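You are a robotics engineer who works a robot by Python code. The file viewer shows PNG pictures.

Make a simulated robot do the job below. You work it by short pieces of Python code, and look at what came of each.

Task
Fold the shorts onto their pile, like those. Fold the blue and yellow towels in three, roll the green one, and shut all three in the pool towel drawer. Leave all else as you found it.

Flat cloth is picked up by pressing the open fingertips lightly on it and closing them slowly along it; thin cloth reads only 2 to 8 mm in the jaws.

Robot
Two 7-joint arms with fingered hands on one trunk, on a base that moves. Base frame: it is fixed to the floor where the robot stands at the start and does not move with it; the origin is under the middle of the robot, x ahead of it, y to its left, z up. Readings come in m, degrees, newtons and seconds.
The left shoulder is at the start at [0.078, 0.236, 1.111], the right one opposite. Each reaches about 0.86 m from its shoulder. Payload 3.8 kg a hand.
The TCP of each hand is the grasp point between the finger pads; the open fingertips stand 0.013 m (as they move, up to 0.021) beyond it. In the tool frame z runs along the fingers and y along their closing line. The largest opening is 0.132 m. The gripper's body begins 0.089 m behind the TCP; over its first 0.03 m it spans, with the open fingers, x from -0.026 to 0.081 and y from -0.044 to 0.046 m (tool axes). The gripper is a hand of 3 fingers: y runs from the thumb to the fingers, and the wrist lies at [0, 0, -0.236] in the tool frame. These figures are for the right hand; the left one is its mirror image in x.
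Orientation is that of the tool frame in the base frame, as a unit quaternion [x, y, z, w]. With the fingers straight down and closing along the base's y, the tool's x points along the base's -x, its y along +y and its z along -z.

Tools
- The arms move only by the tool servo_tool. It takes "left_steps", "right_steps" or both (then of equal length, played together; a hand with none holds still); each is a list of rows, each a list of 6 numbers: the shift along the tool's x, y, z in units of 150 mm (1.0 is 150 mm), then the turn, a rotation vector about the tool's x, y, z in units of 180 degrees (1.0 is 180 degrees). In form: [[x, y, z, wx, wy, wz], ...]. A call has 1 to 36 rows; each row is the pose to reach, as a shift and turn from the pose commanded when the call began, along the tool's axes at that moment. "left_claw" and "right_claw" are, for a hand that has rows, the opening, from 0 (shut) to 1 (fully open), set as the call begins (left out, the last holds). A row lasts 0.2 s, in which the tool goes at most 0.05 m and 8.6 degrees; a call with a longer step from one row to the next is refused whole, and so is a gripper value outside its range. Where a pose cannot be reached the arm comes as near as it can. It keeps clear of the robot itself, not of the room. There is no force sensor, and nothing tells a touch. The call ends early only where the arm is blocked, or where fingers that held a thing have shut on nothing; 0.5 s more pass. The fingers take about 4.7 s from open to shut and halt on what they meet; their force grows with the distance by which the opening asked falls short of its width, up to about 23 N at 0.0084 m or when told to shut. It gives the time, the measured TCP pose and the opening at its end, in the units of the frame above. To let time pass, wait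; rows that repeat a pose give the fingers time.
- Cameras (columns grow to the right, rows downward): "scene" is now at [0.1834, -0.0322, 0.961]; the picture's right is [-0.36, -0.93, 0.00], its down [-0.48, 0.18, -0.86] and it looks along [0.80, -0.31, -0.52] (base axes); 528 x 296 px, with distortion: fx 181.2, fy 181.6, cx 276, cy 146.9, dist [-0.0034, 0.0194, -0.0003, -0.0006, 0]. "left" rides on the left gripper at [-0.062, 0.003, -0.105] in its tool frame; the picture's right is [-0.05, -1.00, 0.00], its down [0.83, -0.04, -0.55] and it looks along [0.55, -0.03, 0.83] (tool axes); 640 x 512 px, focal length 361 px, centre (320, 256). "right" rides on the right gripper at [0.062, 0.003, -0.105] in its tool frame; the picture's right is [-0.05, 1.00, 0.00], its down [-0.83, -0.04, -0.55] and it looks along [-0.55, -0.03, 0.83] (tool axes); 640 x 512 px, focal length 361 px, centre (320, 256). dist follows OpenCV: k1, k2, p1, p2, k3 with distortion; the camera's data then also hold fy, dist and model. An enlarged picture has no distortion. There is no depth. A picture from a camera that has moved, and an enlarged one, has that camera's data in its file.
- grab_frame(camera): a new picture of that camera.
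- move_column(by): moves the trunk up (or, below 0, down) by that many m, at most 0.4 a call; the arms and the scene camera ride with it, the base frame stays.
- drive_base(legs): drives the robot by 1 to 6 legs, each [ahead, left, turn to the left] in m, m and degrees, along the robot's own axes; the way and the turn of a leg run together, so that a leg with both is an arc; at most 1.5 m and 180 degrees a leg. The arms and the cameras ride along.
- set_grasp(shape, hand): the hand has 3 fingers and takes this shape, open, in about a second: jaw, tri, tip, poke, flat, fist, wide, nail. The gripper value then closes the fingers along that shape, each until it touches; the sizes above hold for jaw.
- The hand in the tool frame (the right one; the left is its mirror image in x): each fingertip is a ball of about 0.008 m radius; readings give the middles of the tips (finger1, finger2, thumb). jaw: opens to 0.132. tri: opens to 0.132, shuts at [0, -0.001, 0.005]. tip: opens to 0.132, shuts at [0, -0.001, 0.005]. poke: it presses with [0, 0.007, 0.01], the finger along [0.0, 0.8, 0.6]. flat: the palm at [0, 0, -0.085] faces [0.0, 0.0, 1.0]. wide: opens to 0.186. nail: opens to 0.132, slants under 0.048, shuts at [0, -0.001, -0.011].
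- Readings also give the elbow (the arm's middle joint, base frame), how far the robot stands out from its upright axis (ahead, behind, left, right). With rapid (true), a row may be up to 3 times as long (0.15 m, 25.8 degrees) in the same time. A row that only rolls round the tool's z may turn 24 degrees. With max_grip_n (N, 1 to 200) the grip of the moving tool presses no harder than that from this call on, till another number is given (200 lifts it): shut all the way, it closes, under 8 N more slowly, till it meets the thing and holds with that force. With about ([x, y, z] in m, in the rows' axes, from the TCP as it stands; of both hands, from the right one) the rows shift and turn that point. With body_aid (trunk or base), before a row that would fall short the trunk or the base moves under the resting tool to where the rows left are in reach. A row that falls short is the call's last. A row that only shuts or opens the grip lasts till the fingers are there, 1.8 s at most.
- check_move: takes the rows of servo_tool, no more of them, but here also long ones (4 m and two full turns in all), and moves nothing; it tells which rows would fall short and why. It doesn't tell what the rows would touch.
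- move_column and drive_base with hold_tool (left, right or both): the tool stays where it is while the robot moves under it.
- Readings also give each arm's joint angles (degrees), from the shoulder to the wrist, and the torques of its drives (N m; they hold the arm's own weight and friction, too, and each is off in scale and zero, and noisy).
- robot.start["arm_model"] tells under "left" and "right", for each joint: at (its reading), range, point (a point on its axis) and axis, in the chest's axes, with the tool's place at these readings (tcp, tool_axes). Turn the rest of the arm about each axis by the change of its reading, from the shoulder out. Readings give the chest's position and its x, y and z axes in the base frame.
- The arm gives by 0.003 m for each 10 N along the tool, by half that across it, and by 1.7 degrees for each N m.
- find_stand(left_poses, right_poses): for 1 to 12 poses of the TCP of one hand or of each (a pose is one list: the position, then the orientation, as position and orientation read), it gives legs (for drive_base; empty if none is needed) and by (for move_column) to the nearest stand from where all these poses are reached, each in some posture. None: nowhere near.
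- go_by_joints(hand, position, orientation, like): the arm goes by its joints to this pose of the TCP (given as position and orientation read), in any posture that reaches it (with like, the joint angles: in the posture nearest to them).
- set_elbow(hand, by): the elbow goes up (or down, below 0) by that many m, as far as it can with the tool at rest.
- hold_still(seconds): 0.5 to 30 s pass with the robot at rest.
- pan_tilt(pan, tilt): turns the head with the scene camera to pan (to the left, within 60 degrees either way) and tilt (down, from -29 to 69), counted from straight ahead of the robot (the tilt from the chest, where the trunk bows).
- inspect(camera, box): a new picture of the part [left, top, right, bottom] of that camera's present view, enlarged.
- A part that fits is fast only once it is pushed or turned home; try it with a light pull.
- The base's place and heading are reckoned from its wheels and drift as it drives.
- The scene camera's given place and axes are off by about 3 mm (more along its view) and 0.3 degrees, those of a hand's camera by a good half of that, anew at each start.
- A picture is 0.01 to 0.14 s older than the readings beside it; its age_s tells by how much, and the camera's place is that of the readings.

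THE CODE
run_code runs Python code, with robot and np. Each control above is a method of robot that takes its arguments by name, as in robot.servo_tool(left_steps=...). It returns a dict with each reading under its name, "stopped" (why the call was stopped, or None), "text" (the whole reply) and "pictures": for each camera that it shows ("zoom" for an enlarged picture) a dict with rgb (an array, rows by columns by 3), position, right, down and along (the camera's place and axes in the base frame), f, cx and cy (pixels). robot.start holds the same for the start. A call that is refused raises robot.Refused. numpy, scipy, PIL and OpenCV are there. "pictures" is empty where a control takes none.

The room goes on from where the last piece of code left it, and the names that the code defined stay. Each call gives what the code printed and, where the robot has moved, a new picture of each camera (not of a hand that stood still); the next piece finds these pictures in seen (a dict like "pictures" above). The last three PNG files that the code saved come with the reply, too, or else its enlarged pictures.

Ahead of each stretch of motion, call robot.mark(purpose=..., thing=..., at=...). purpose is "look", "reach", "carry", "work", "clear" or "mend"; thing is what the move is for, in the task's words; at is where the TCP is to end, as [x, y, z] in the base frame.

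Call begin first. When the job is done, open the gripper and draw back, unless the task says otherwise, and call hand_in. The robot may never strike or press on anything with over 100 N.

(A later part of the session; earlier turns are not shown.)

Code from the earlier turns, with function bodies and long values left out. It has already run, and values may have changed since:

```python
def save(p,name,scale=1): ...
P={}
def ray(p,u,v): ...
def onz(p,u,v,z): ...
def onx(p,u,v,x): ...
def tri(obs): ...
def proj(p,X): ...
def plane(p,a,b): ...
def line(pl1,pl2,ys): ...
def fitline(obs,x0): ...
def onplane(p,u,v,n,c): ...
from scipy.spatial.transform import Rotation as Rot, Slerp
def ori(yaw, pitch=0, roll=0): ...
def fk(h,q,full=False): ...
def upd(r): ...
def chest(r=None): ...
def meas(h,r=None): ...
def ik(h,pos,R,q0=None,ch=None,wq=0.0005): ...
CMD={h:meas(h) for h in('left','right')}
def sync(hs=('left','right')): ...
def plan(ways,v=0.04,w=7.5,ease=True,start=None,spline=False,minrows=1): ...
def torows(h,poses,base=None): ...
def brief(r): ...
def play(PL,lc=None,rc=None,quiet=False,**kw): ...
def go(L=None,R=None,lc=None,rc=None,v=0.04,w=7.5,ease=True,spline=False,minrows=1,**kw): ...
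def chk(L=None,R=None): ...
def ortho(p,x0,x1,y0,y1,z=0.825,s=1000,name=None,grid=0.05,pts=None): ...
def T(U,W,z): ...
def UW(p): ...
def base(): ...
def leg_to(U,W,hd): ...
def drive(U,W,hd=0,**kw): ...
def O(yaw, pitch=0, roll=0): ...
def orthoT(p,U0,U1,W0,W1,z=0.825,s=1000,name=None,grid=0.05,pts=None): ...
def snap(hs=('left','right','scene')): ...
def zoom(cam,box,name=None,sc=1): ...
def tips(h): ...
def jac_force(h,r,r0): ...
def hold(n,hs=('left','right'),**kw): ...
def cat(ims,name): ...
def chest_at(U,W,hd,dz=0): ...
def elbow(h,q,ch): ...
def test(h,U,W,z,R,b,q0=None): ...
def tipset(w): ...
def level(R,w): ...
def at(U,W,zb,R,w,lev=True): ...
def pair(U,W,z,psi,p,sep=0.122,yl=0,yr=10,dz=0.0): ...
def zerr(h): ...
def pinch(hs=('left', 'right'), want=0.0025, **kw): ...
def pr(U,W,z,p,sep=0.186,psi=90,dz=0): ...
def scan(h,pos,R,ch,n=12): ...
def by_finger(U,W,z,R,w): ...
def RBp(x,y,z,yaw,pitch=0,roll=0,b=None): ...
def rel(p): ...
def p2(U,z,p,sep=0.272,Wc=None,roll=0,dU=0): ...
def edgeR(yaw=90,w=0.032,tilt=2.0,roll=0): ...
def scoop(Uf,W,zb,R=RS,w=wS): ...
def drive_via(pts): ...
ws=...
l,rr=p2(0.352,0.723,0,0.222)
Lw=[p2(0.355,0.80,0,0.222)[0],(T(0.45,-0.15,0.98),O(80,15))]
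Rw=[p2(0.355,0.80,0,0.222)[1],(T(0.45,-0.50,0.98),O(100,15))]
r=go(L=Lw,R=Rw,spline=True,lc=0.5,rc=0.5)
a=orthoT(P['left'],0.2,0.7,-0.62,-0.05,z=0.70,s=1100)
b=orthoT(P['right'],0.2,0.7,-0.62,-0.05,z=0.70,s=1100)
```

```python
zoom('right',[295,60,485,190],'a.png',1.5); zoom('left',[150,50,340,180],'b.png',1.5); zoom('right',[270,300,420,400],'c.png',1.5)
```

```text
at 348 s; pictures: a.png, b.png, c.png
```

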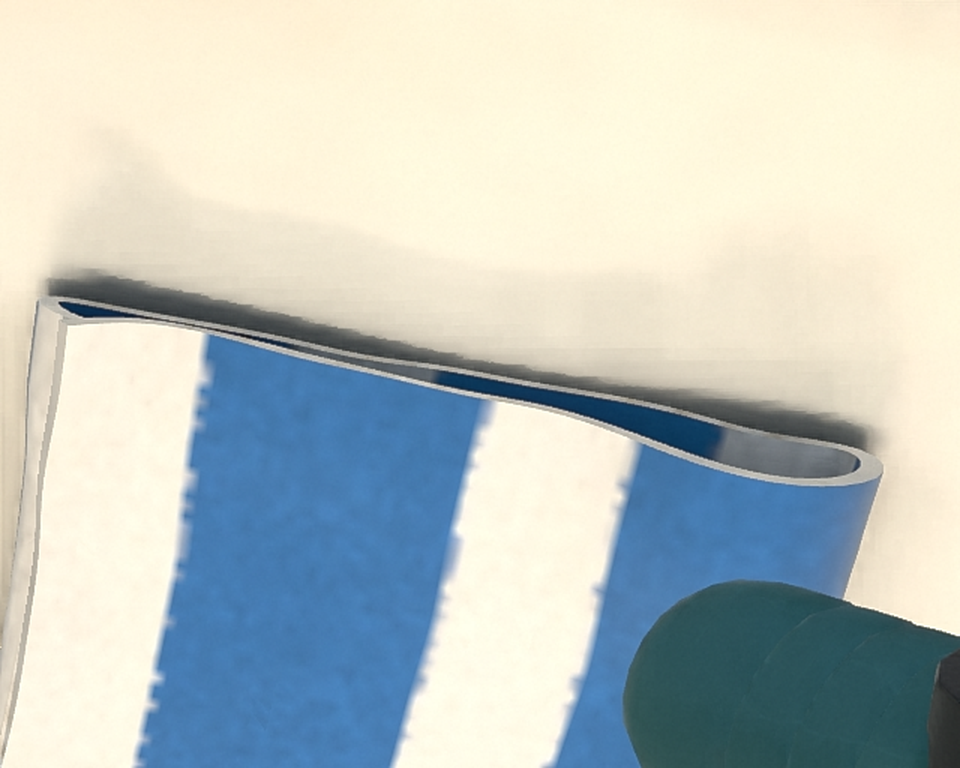

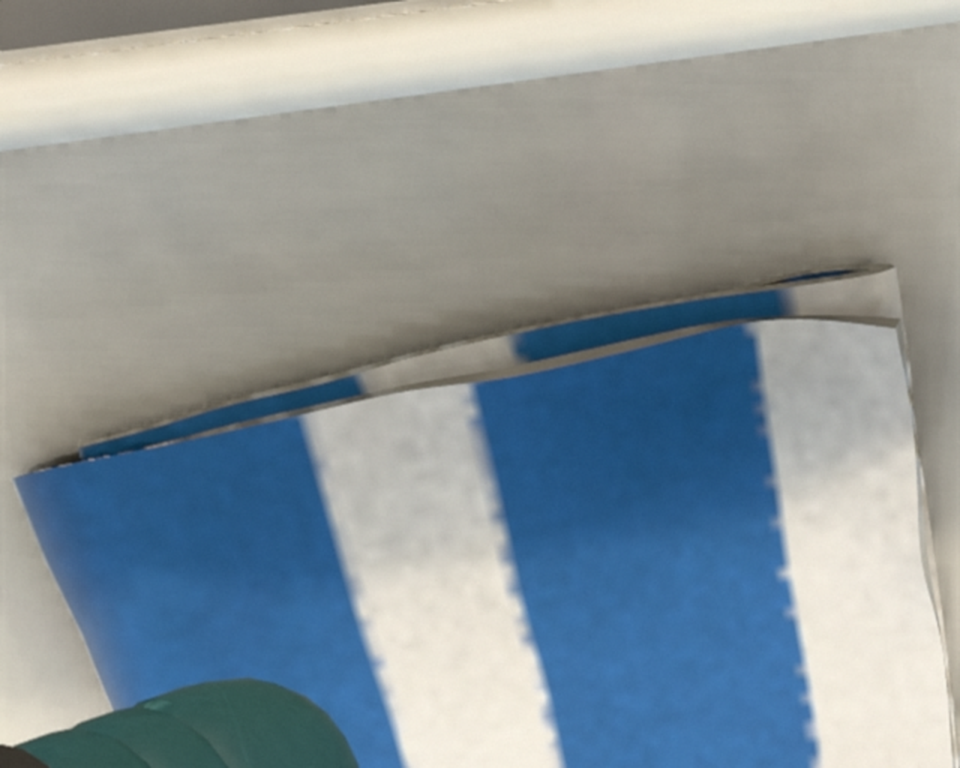

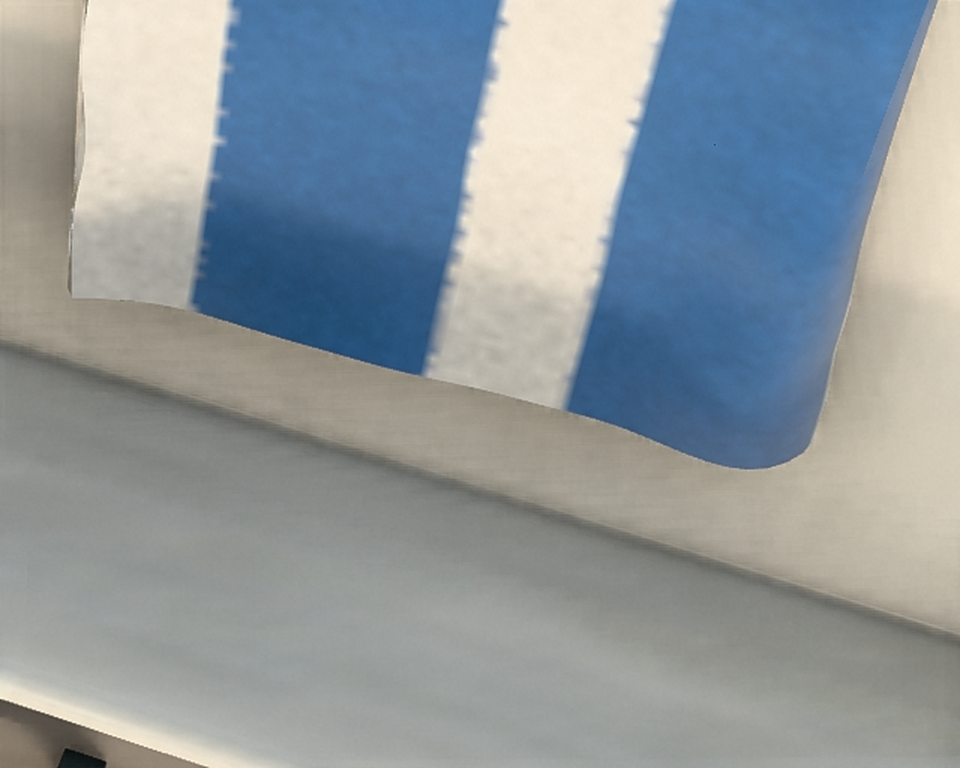

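```python
robot.mark(purpose='reach',thing='yellow towel',at=list(T(1.05,1.03,1.1)))
r=go(L=RBp(0.60,0.20,1.12,0,50),R=RBp(0.58,-0.16,1.12,90,35),lc=0.8,rc=0.8,quiet=True)
r=drive_via([(-0.11,0.30,0),(0.42,0.85,0)])
upd(robot.pan_tilt(pan=15,tilt=12)); snap()
a=orthoT(P['left'],0.95,1.42,0.8,1.3,z=0.84,s=1400); b=orthoT(P['right'],0.95,1.42,0.8,1.3,z=0.84,s=1400); cat([a,b],'b.png')
```

```text
took 10.1 now UW [0.4225 0.8264] hd -0.7 None
at 363 s; pictures: scene, right, left, b.png
```

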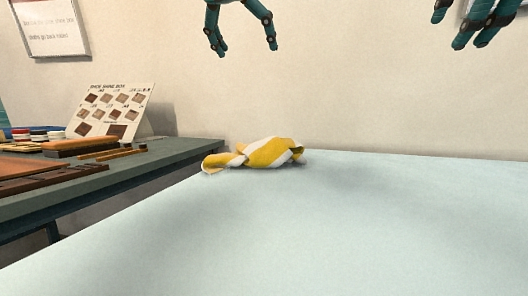

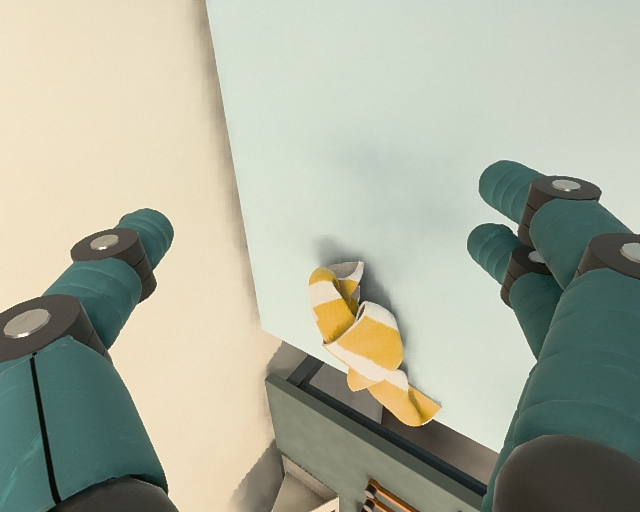

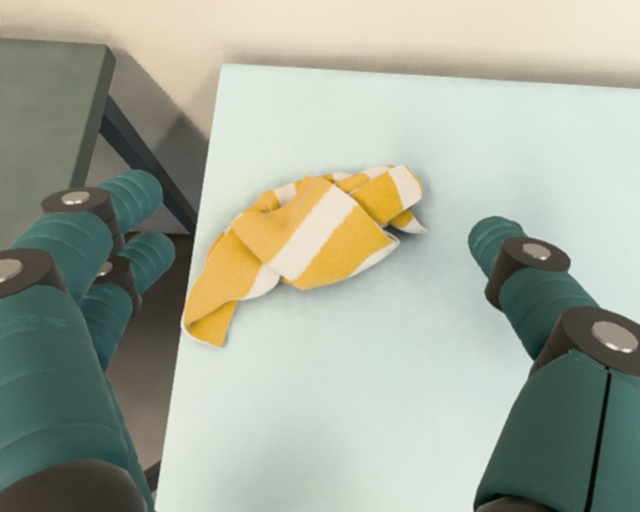

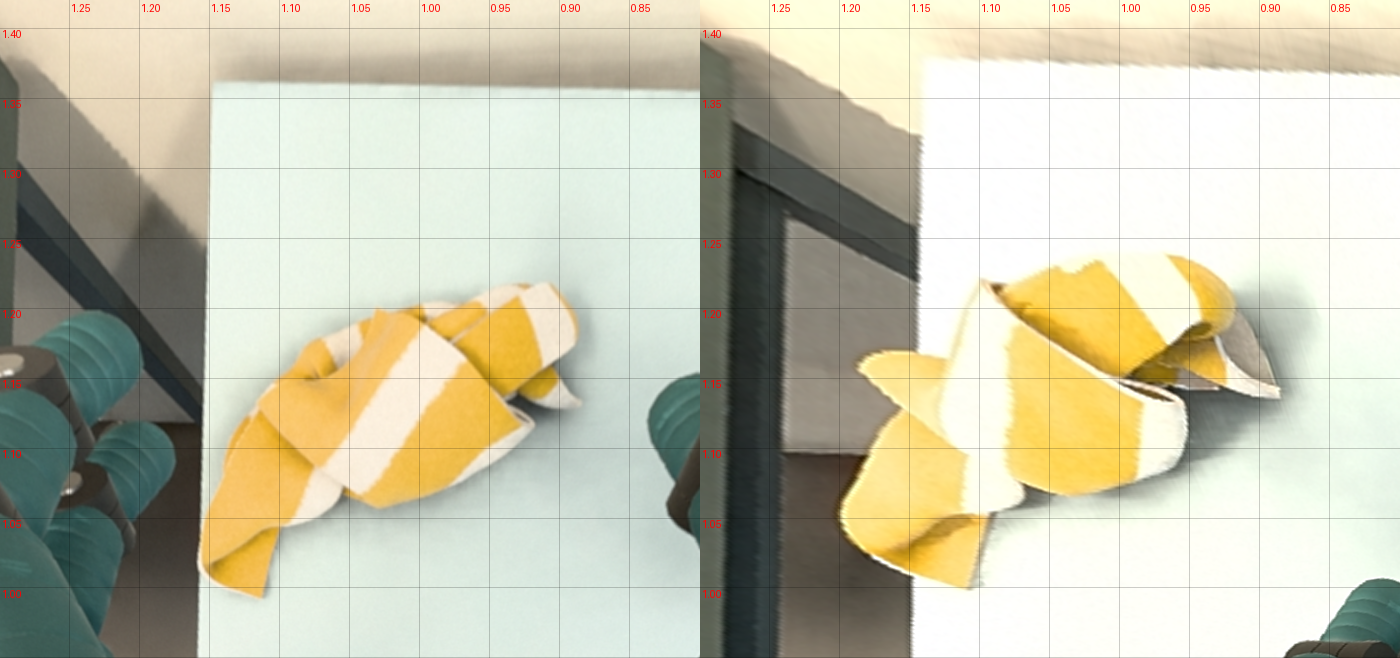

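```python
zl=zoom('left',[170,140,440,360],'a.png',1.7); zr=zoom('right',[280,245,470,435],'b.png',1.6); zs=zoom('scene',[195,120,315,187],'c.png',2)
```

```text
at 363 s; pictures: a.png, b.png, c.png
```

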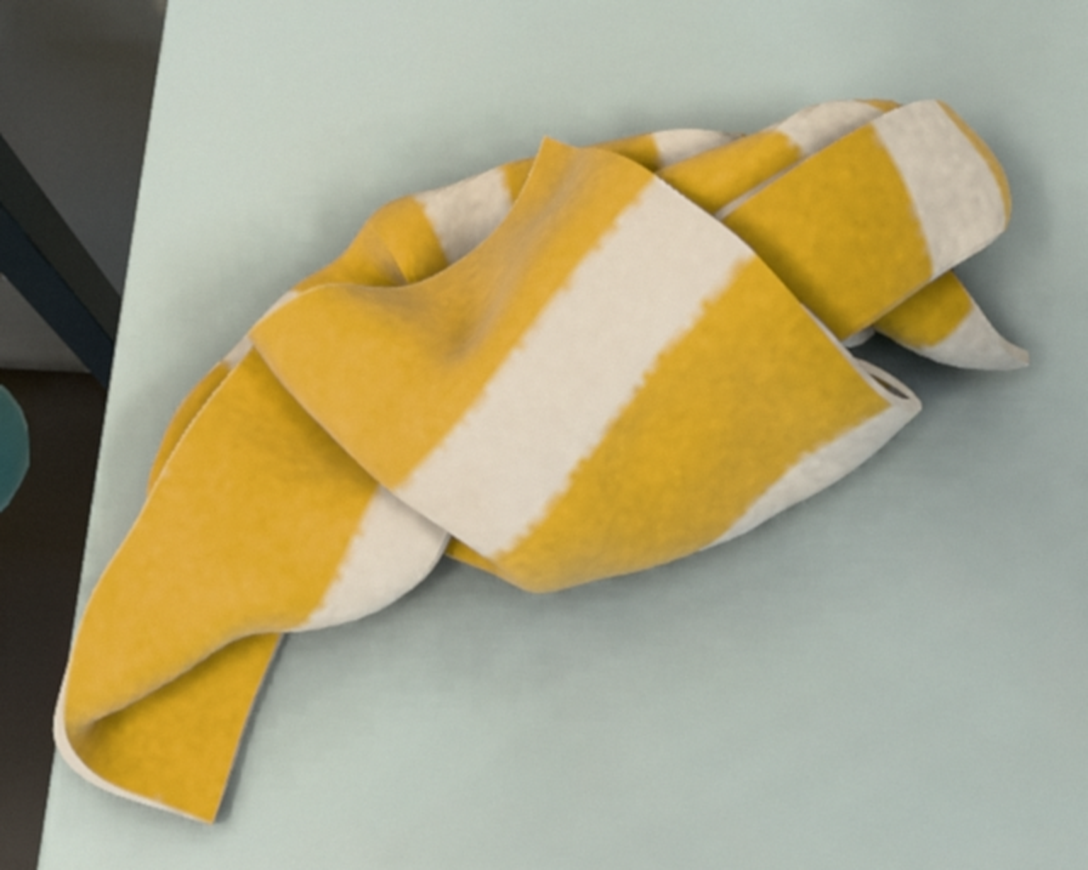

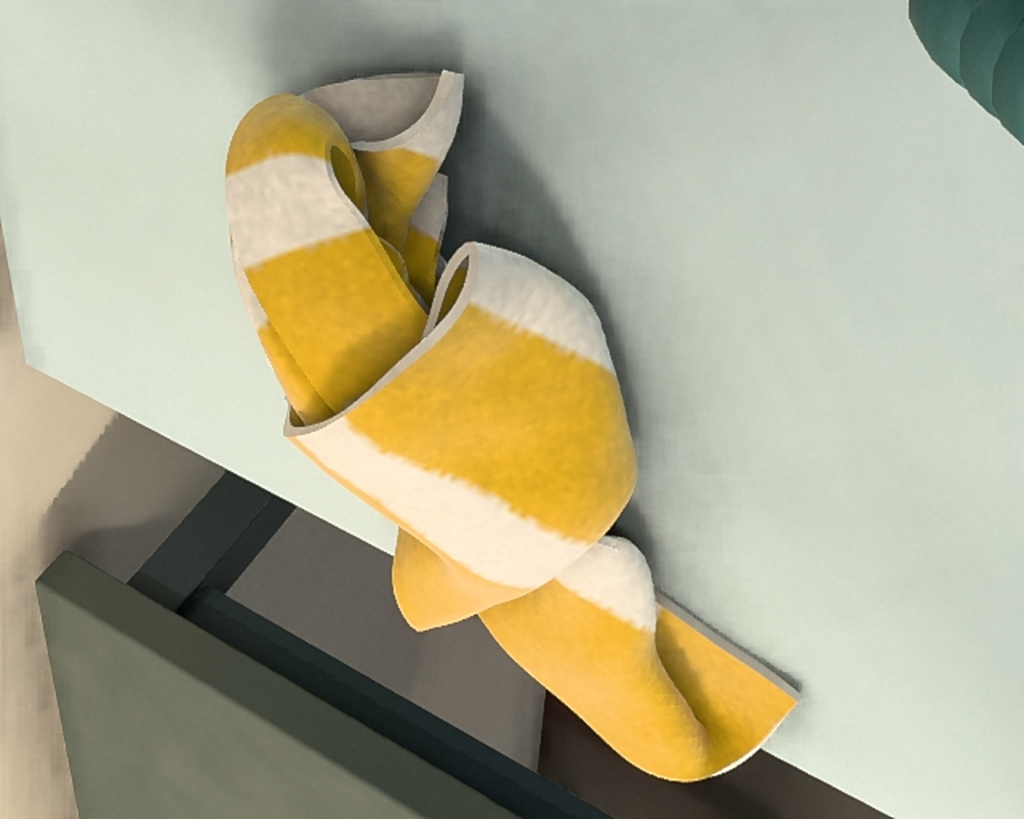

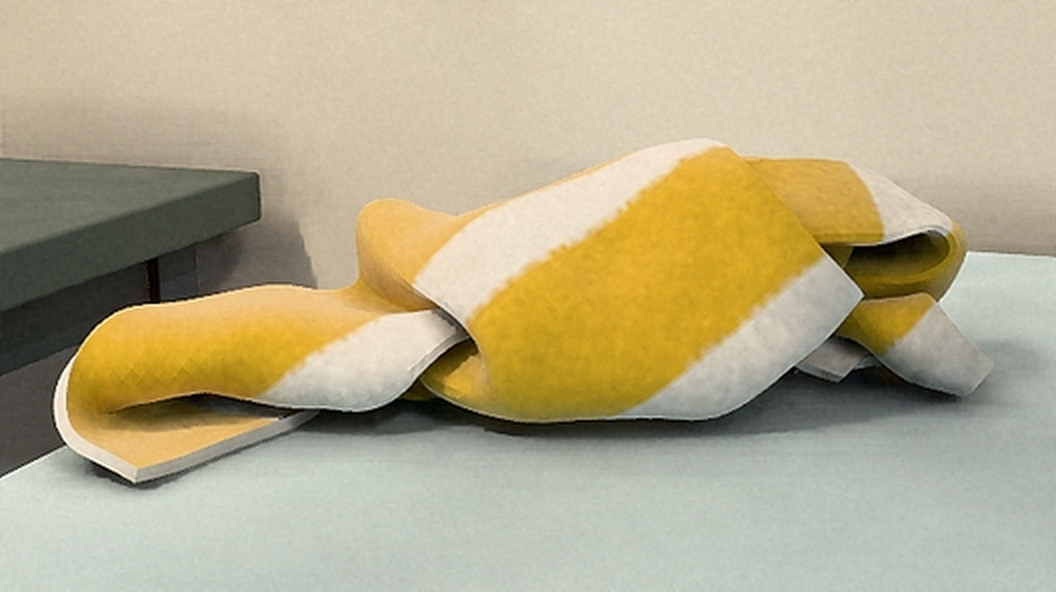

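```python
X,e=tri([(zl,215/1.7,821/1.7),(zr,800/1.6,697/1.6),(zs,135/2,474/2)]); print(UW(X),e)
robot.mark(purpose='reach',thing='yellow towel, free corner',at=list(T(1.005,1.12,0.835)))
r=drive(0.42,0.89,28); upd(robot.pan_tilt(pan=-5,tilt=12))
wY=0.028; RY=edgeR(85,wY)
Rw=[(T(0.99,1.08,0.98),O(95,10)),at(1.005,1.12,0.87,RY,wY,False)]
Lw=[RBp(0.55,0.28,1.12,20,45),RBp(0.50,0.33,1.12,40,40)]
r=chk(L=Lw,R=Rw)
if 'every row' in r['text']:
    r=go(L=Lw,R=Rw,rc=wY/.132,spline=True)
    snap(); orthoT(P['right'],0.93,1.11,1.03,1.21,z=0.826,s=4000,pts=list(tips('right')),grid=0.02,name='a.png')
```

```text
[0.9954 1.1195 0.8295] [0.004610396871311217, 0.0049176097926469774, 0.004624300262924702]
leg [ 0.013  0.063 28.7  ] took 2.2 now UW [0.4145 0.8904] hd 27.4 None chest [0.5278, 0.8609, 1.1065]
every row is in reach
left fingertips at the last pose, as now bent (base frame): [[0.798, 1.383, 1.097], [0.791, 1.363, 1.085], [0.885, 1.309, 1.143]]
right fingertips at the last pose, as now bent (base frame): [[1.045, 1.019, 0.878], [1.049, 1.043, 0.878], [1.167, 1.009, 0.88]]
t 368.6 
 l p[0.8361, 1.3403, 1.1198] err(mm)[-0.4 -0.4 -0.2] 0.2deg w 0.1027 q[116, 106, -63, 125, -90, 77, 1] elb[0.43 1.4  1.22]
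 r p[1.1057, 1.0205, 0.8831] err(mm)[-0.2  0.  -0.3] 0.2deg w 0.0281 q[107, 33, -68, 57, -94, 93, 79] elb[0.97 0.75 1.11]
 base [0.4965, 0.8474, 22.0] chest [0.528, 0.8607, 1.1065] stopped: None
at 369 s; pictures: scene, right, left, a.png
```

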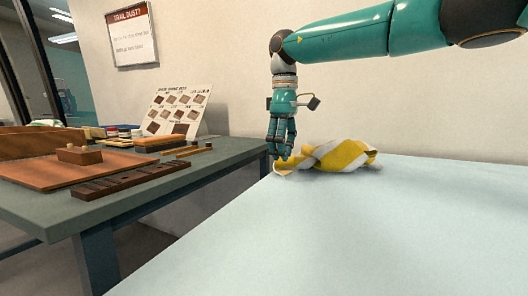

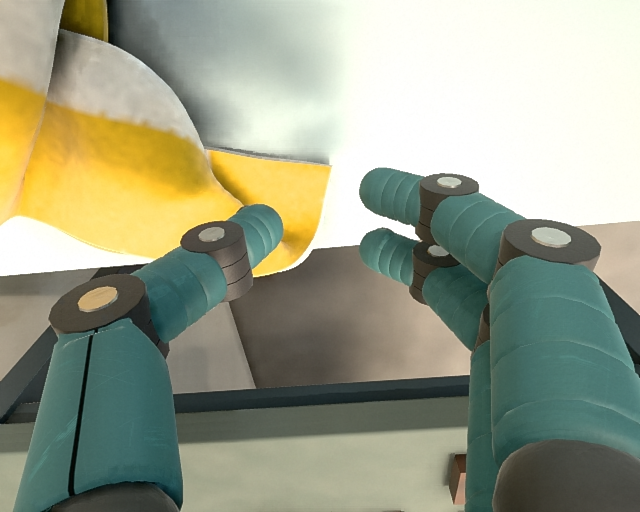

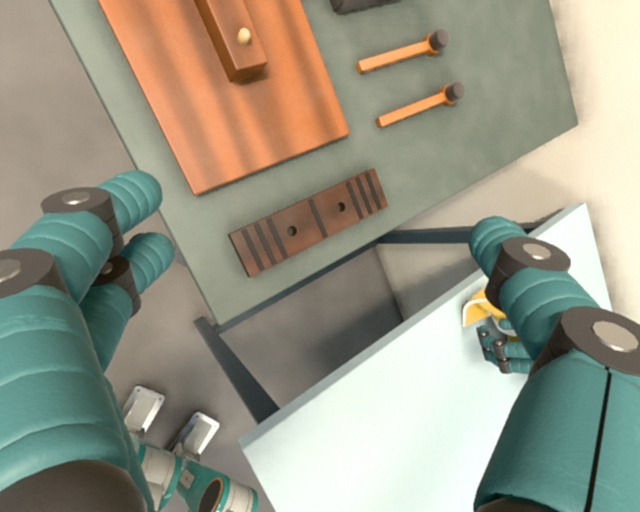

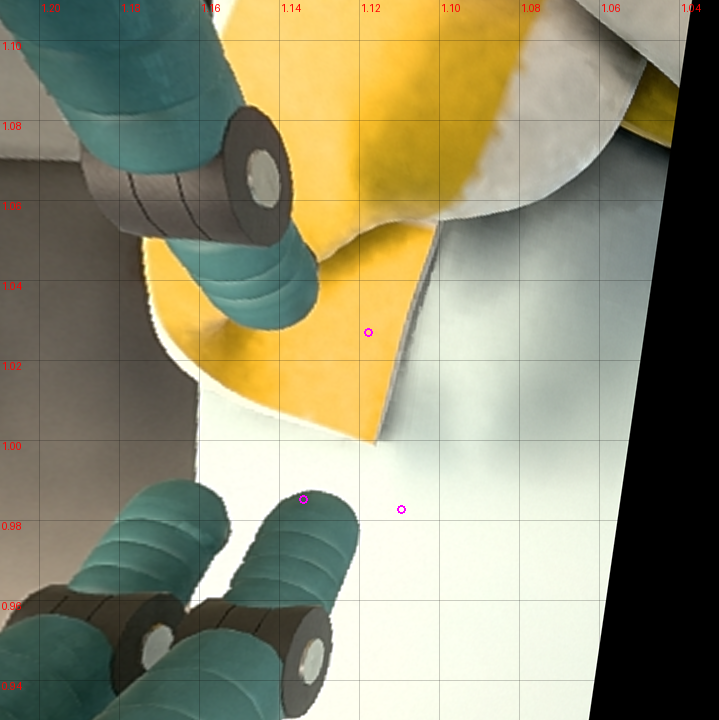

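```python
snap()
print(base())
for h in ('left','right'):
    print(h, UW(meas(h)[0]) if False else '', )
save(P['scene']['rgb'],'s.png') if False else None
```

```text
[ 0.4965  0.8474 22.    ]
left 
right 
at 369 s; pictures: none, as the robot has not moved
```

```python
from PIL import Image
Image.fromarray(P['scene']['rgb']).resize((1056,592)).save('s.png')
Image.fromarray(P['right']['rgb']).save('r.png')
Image.fromarray(P['left']['rgb']).save('l.png')
print(tips('right'))
```

```text
[[0.9827 1.1097 0.8778]
 [0.9851 1.1341 0.8779]
 [1.0269 1.1179 0.8795]]
at 369 s; pictures: s.png, r.png, l.png
```

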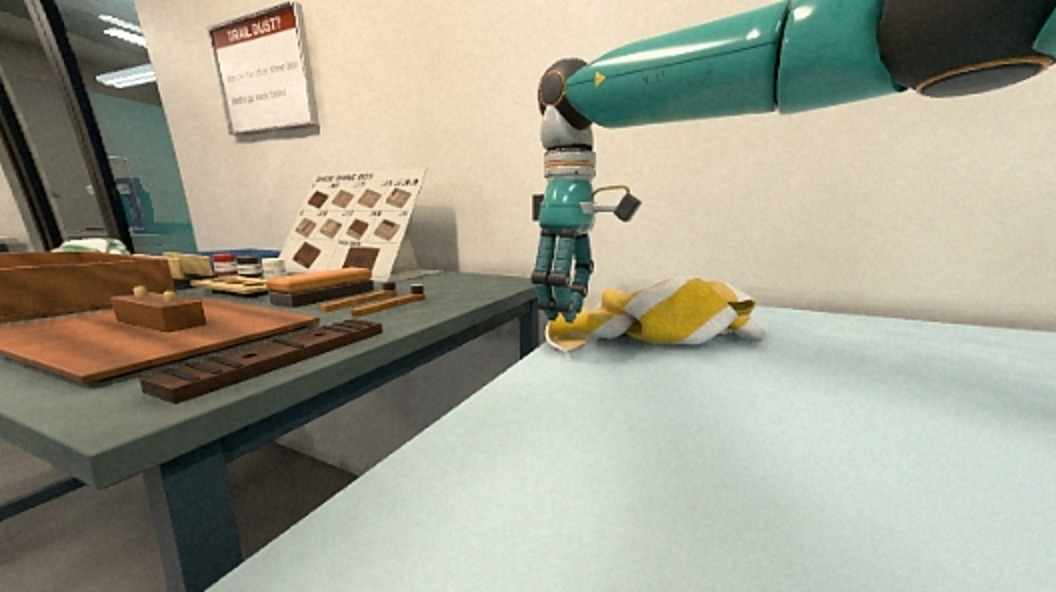

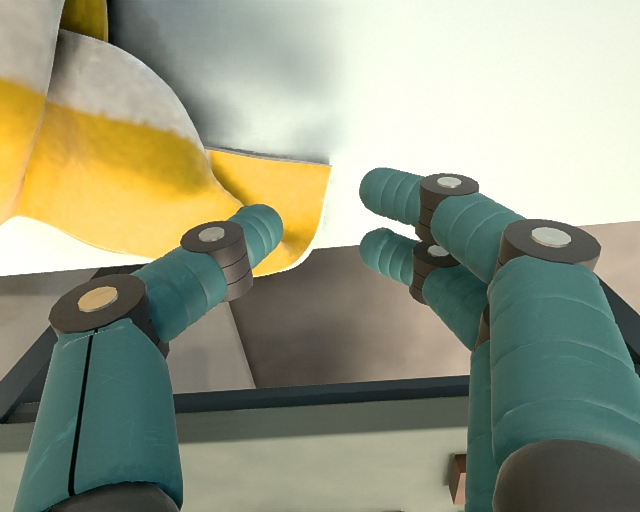

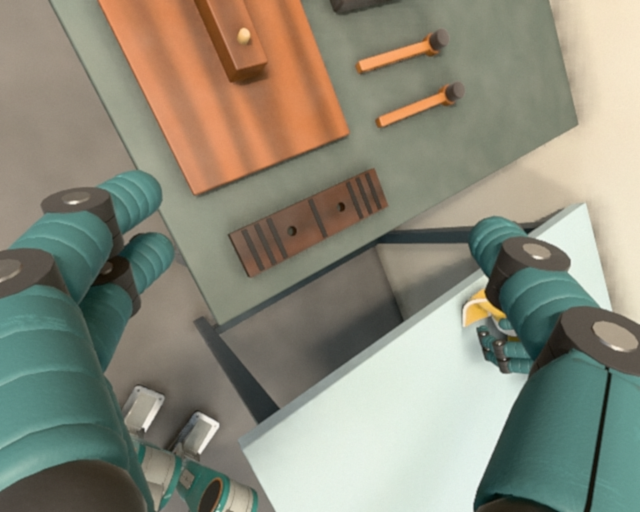

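```python
robot.mark(purpose="reach",thing="yellow towel corner",at=[float(x) for x in T(1.014,1.127,0.823)])
tgt=at(1.014,1.127,0.8195,edgeR(78,wY),wY,False)
go(R=tgt,v=0.03)
print(tips('right'),zerr('right'))
pinch(hs=('right',))
snap(('right',)); save(P['right'],'r0.png')
print(tips('right'))
```

```text
t 369.8 
 l p[0.8355, 1.3397, 1.1204] err(mm)[-1.  -1.   0.4] 0.2deg w 0.1027 q[116, 106, -63, 125, -90, 77, 1] elb[0.43 1.4  1.22]
 r p[1.1154, 1.0263, 0.8365] err(mm)[-0.2 -0.3  3.6] 0.2deg w 0.0287 q[105, 29, -70, 50, -96, 88, 82] elb[0.96 0.77 1.08]
 base [0.4965, 0.8474, 22.0] chest [0.5271, 0.8603, 1.1066] stopped: None
[[0.9895 1.1193 0.8306]
 [0.9955 1.143  0.8314]
 [1.0355 1.1221 0.833 ]] 0.003618761649518909
t 371.9 
 l p[0.8358, 1.34, 1.1201] err(mm)[-0.7 -0.7  0.1] 0.2deg w 0.1027 q[116, 106, -63, 125, -90, 77, 1] elb[0.43 1.4  1.22]
 r p[1.1162, 1.0263, 0.8361] err(mm)[ 0.6 -0.3  3.2] 0.2deg w 0.0003 q[105, 29, -70, 50, -96, 88, 82] elb[0.96 0.77 1.08]
 base [0.4965, 0.8474, 22.0] chest [0.5276, 0.8605, 1.1064] stopped: None
[[1.0112 1.1157 0.8325]
 [1.0142 1.1391 0.833 ]
 [1.0237 1.1246 0.833 ]]
at 372 s; pictures: scene, right, r0.png
```

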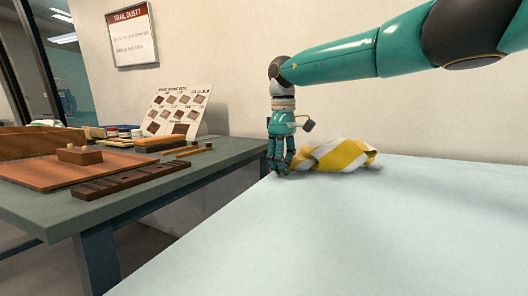

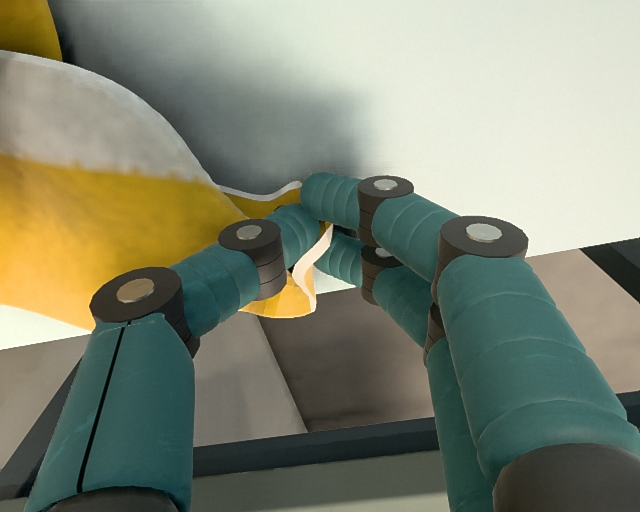

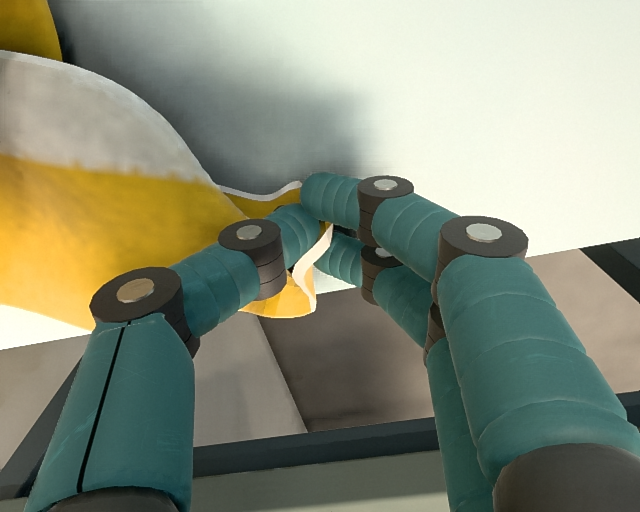

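```python
R0=CMD['right'][1]
w1=(T(1.01,1.10,0.94),O(82,8)); w2=(T(0.97,1.01,1.15),O(95,35)); w3=RBp(0.50,-0.12,1.40,90,68)
print(UW(w3[0]))
r=chk(R=[w1,w2,w3])
```

```text
[0.9137 1.0139 1.4   ]
every row is in reach
right fingertips at the last pose, as now bent (base frame): [[1.012, 0.913, 1.398], [1.003, 0.935, 1.396], [1.011, 0.925, 1.408]]
at 372 s; pictures: scene
```

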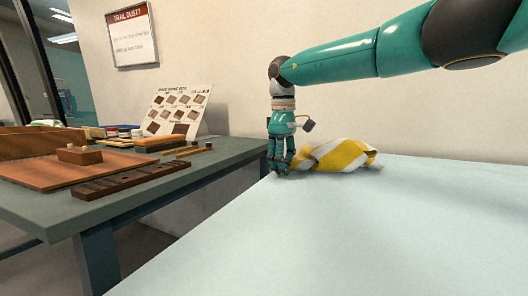

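```python
w2=(T(0.98,1.0,1.15),O(95,35)); w3=RBp(0.50,-0.17,1.47,90,72)
r=robot.check_move(right_steps=torows('right',[w1,w2,w3])); print(r['text'][:60])
robot.mark(purpose="carry",thing="yellow towel",at=[float(x) for x in w3[0]])
if 'every row' in r['text']:
    go(R=[w1,w2,w3],v=0.035,spline=True)
snap(); save(P['scene'],'s.png',2)
```

```text
every row is in reach
right fingertips at the last pose, as 
t 376.5 
 l p[0.8364, 1.3405, 1.12] err(mm)[-0.1 -0.2  0. ] 0.2deg w 0.1027 q[116, 106, -63, 125, -90, 77, 1] elb[0.43 1.4  1.22]
 r p[1.0243, 0.8772, 1.4706] err(mm)[0.5 0.1 0.6] 0.1deg w 0.0000 q[158, 69, -63, 95, -107, 98, 55] elb[0.87 0.57 1.35]
 base [0.4965, 0.8475, 22.0] chest [0.5279, 0.8607, 1.1068] stopped: None
at 377 s; pictures: scene, right, s.png
```

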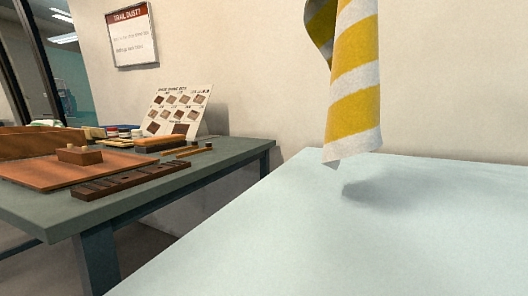

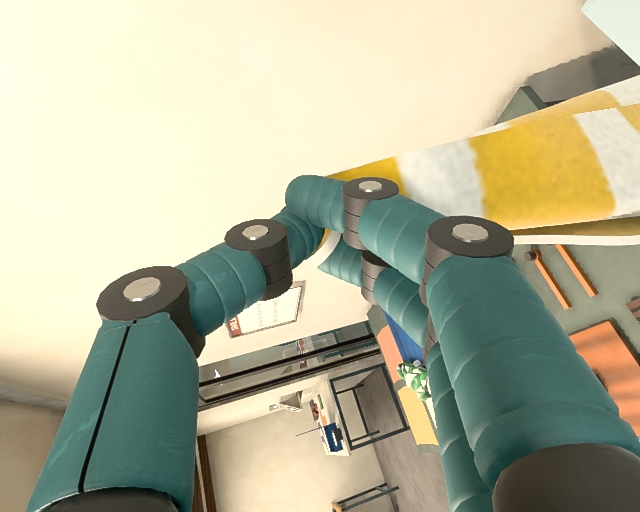

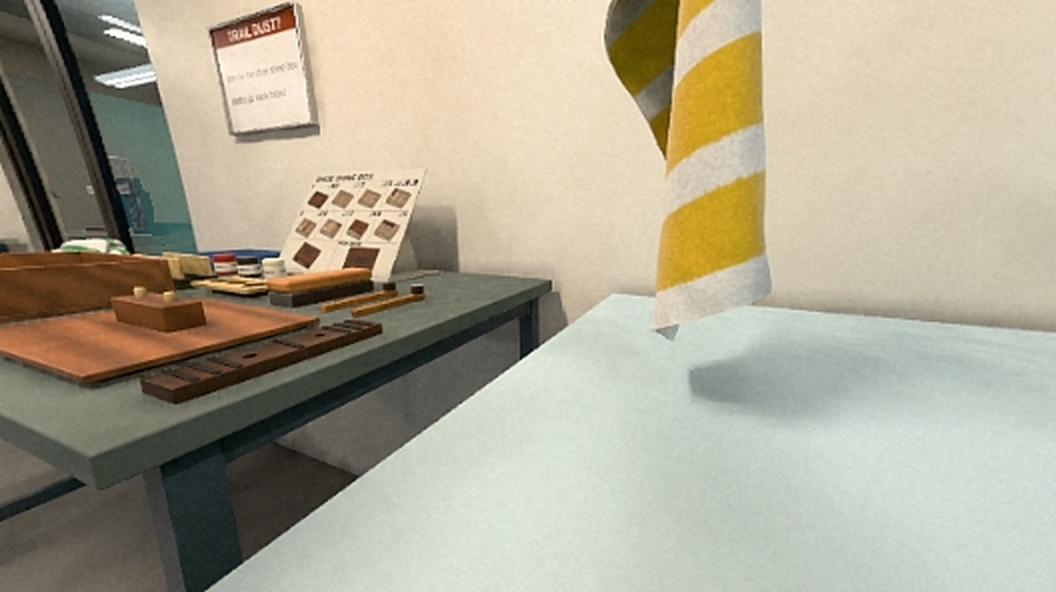

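```python
robot.mark(purpose="carry",thing="yellow towel",at=[float(x) for x in T(0.80,0.33,1.47)])
drive(0.30,0.50,0)
upd(robot.pan_tilt(pan=-10,tilt=-15))
snap(); save(P['scene'],'s.png',2); save(P['left'],'l.png')
print(UW(meas('right')[0]),UW(meas('left')[0]))
```

```text
leg [ -0.206  -0.356 -27.4  ] took 4.3 now UW [0.3027 0.4976] hd 1.3 None chest [0.3822, 0.4654, 1.1068]
[0.8057 0.3367 1.4704] [0.7959 0.8366 1.12  ]
at 382 s; pictures: scene, right, left, s.png, l.png
```

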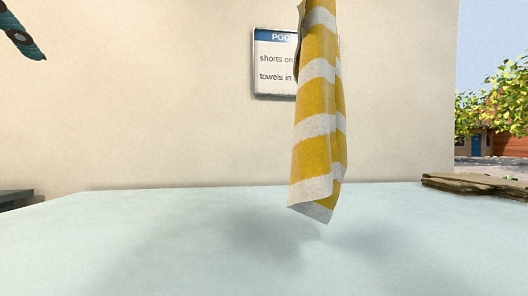

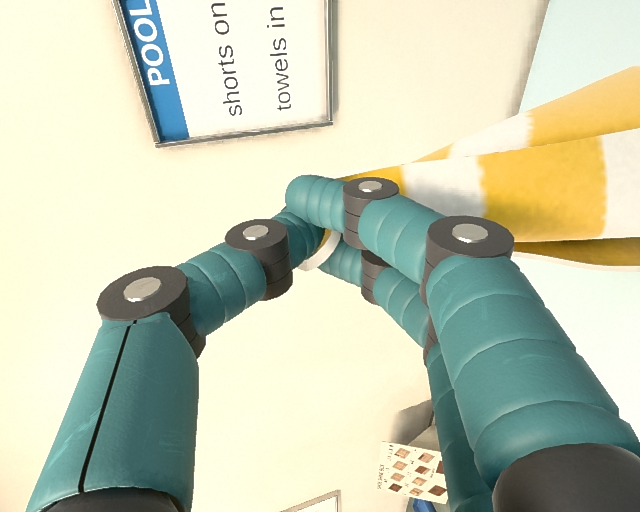

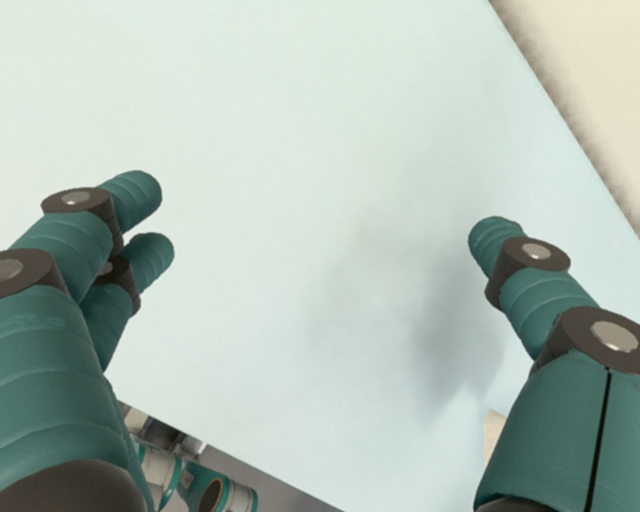

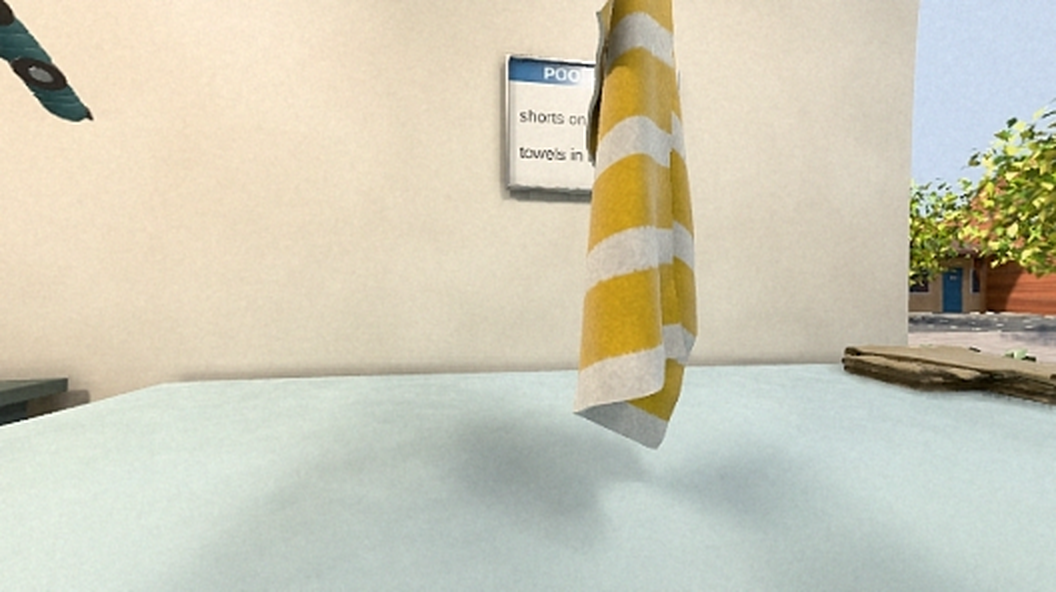

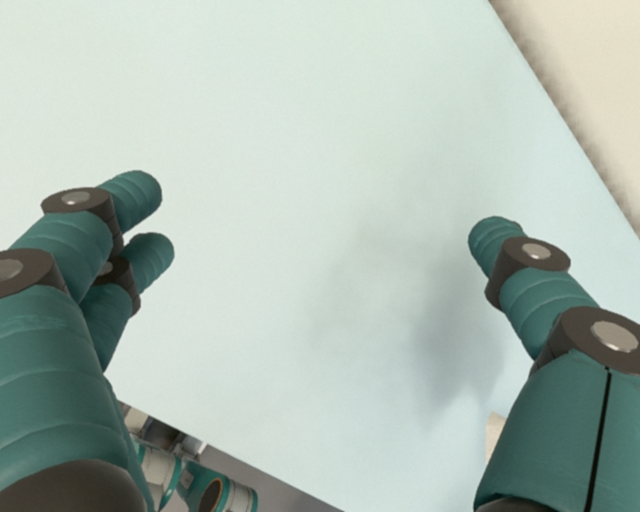

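```python
z1=zoom('scene',[250,0,380,130],'z1.png')
z2=zoom('right',[400,60,640,300],'z2.png')
p=P['scene']; print(UW(p['position']),p['along'])
for uv in [(295,80),(299,7),(288,206),(328,224)]:
    o,d=ray(p,*uv); 
    print(uv,[UW(o+d*t).round(3) for t in (0.3,0.35,0.4,0.45,0.5)])
```

```text
[0.4935 0.4862 1.0125] [ 0.9692 -0.2464 -0.0016]
(295, 80) [array([0.766, 0.414, 1.115]), array([0.811, 0.402, 1.132]), array([0.857, 0.39 , 1.149]), array([0.902, 0.378, 1.167]), array([0.948, 0.366, 1.184])]
(299, 7) [array([0.723, 0.42 , 1.194]), array([0.762, 0.409, 1.224]), array([0.8  , 0.398, 1.254]), array([0.838, 0.387, 1.284]), array([0.877, 0.376, 1.314])]
(288, 206) [array([0.772, 0.424, 0.919]), array([0.818, 0.413, 0.904]), array([0.865, 0.403, 0.888]), array([0.911, 0.392, 0.873]), array([0.957, 0.382, 0.857])]
(328, 224) [array([0.745, 0.369, 0.899]), array([0.787, 0.35 , 0.88 ]), array([0.829, 0.33 , 0.861]), array([0.871, 0.311, 0.842]), array([0.913, 0.291, 0.823])]
at 386 s; pictures: z1.png, z2.png
```

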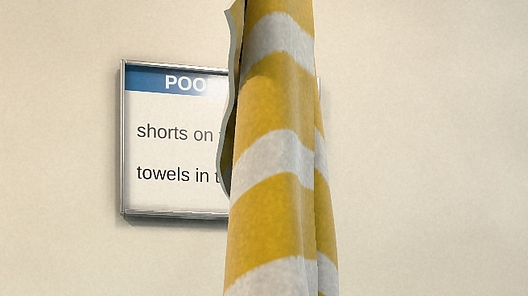

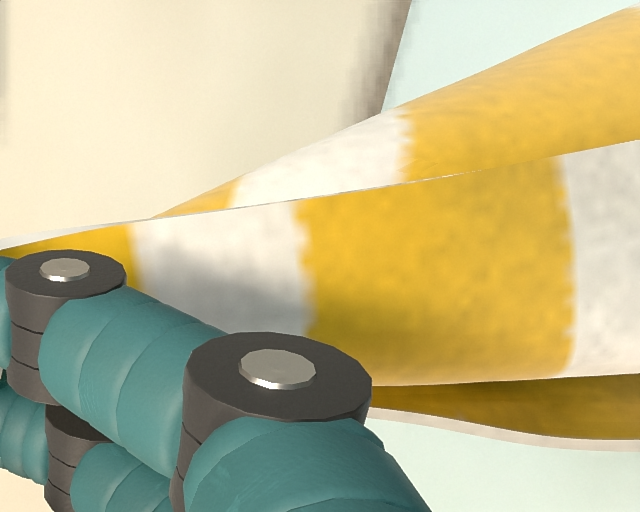

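```python
Rz=lambda a: Rot.from_euler('z',a,degrees=True)
pr=(T(0.80,0.44,1.47),Rz(55)*O(90,72))
pl=(T(0.70,0.70,1.20),Rz(-35)*O(90,85))
r=chk(L=pl,R=pr)
print(robot.start['arm_model']['left'].keys() if isinstance(robot.start['arm_model']['left'],dict) else '')
print([j['range'] for j in robot.start['arm_model']['left']['joints']] if 'joints' in robot.start['arm_model']['left'] else robot.start['arm_model']['left'])
```

```text
left hand would fall short: row 1 (row 1: joint 4 at its end (1 is at the shoulder); short by 0.032 m and 11.0 degrees; the last pose is in reach with the trunk moved by -0.1 m; with body_aid the robot looks for a place from which the rows are in reach)
left fingertips at the last pose, as now bent (base frame): [[0.77, 0.64, 1.14], [0.755, 0.621, 1.14], [0.77, 0.624, 1.262]]
right fingertips at the last pose, as now bent (base frame): [[0.849, 0.357, 1.473], [0.831, 0.373, 1.466], [0.84, 0.365, 1.476]]
dict_keys(['at', 'range', 'point', 'axis', 'slides', 'tcp', 'tool_axes'])
{'at': [100.7, 28.51, -65.46, 97.29, -98.76, 97.4, -1.47], 'range': [[-66.0, 170.0], [-23.0, 147.0], [-147.0, 147.0], [2.0, 144.0], [-164.0, 164.0], [-115.0, 115.0], [-172.0, 172.0]], 'point': [[0.02, 0.1739, 0.0], [0.04, 0.2358, 0.0231], [0.1332, 0.2487, 0.0455], [0.3536, 0.2498, 0.1025], [0.3799, 0.1556, 0.122], [0.3749, -0.045, 0.1478], [0.3965, -0.0449, 0.0972]], 'axis': [[0.0, -0.9553, -0.2955], [-0.1856, -0.2904, 0.9387], [-0.9635, -0.1337, -0.2318], [0.2489, -0.1295, -0.9598], [0.0247, 0.9916, -0.1273], [0.919, 0.0276, 0.3932], [-0.3933, -0.0021, 0.9194]], 'slides': [False, False, False, False, False, False, False], 'tcp': [0.4678, -0.0446, -0.0695], 'tool_axes': [[-0.9194, -0.0019, -0.3933], [-0.0026, 1.0, 0.0012], [0.3933, 0.0021, -0.9194]]}
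at 386 s; pictures: scene
```

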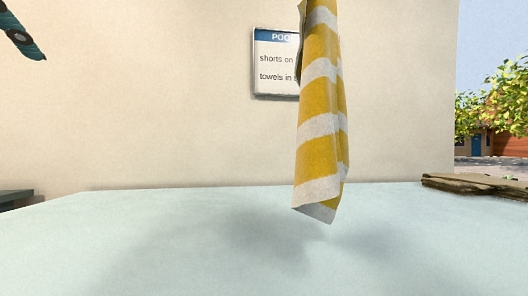

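```python
pr=(T(0.88,0.46,1.47),Rz(55)*O(90,72))
pl=(T(0.79,0.71,1.21),Rz(-40)*O(90,80))
r=chk(L=pl,R=pr)
if 'every row' in r['text']:
    robot.mark(purpose="reach",thing="second corner of the yellow towel",at=[float(x) for x in pl[0]])
    go(L=pl,R=pr,v=0.03,w=5,lc=0.6)
    upd(robot.hold_still(seconds=1.0))
    snap(); save(P['scene'],'s.png',2)
```

```text
every row is in reach
left fingertips at the last pose, as now bent (base frame): [[0.858, 0.644, 1.15], [0.841, 0.627, 1.15], [0.863, 0.622, 1.27]]
right fingertips at the last pose, as now bent (base frame): [[0.93, 0.369, 1.473], [0.912, 0.385, 1.466], [0.922, 0.378, 1.476]]
t 389.0 
 l p[0.8528, 0.6314, 1.2103] err(mm)[-0.5 -1.1  0.3] 0.4deg w 0.0798 q[111, 118, -67, 134, -77, 14, 14] elb[0.47 1.   1.22]
 r p[0.9189, 0.3746, 1.47] err(mm)[-0.5 -0.5  0. ] 0.2deg w 0.0000 q[139, 58, -45, 65, -75, 71, 0] elb[0.64 0.09 1.3 ]
 base [0.348, 0.4667, -4.2] chest [0.3817, 0.4648, 1.1068] stopped: None
at 390 s; pictures: scene, right, left, s.png
```

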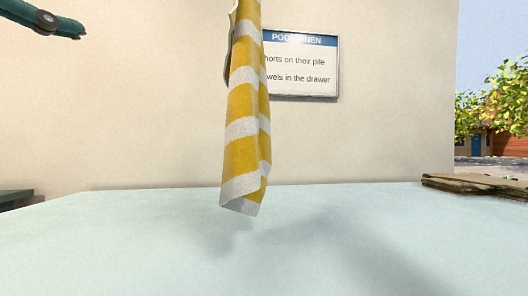

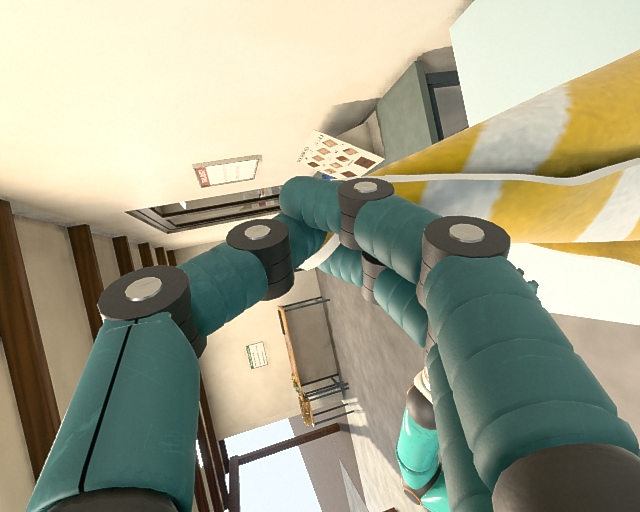

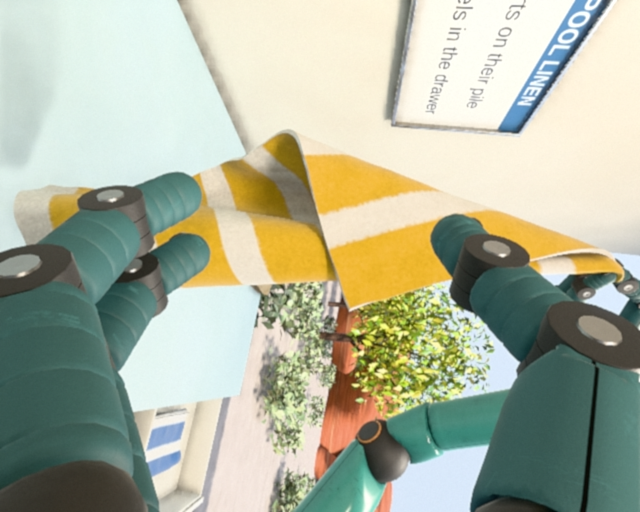

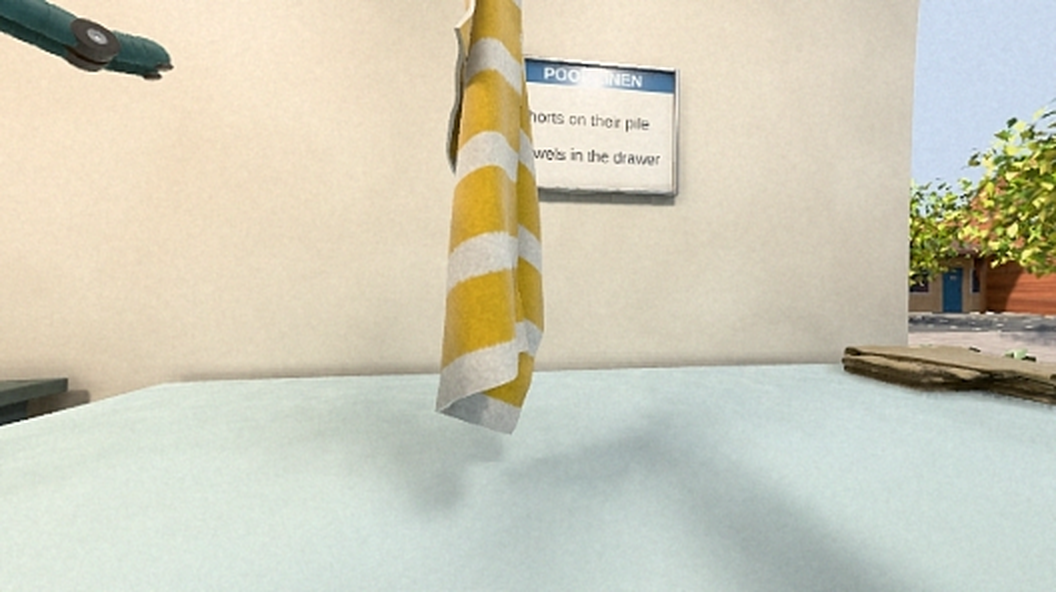

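```python
snap()
zs=zoom('scene',[190,0,300,100],'z1.png',2)
zl=zoom('left',[240,110,540,350],'z2.png')
save(P['left'],'l.png')
X,e=tri([(P['left'],350,309),(P['scene'],228.5,14)]); print(UW(X),e)
X,e=tri([(P['left'],290,130),(P['scene'],226,82)]); print(UW(X),e)
```

```text
[0.7951 0.5164 1.2234] [0.001424055628181592, 0.0014240556281813394]
[0.9403 0.5418 1.1559] [0.011091122275222375, 0.011091122275222298]
at 394 s; pictures: z1.png, z2.png, l.png
```

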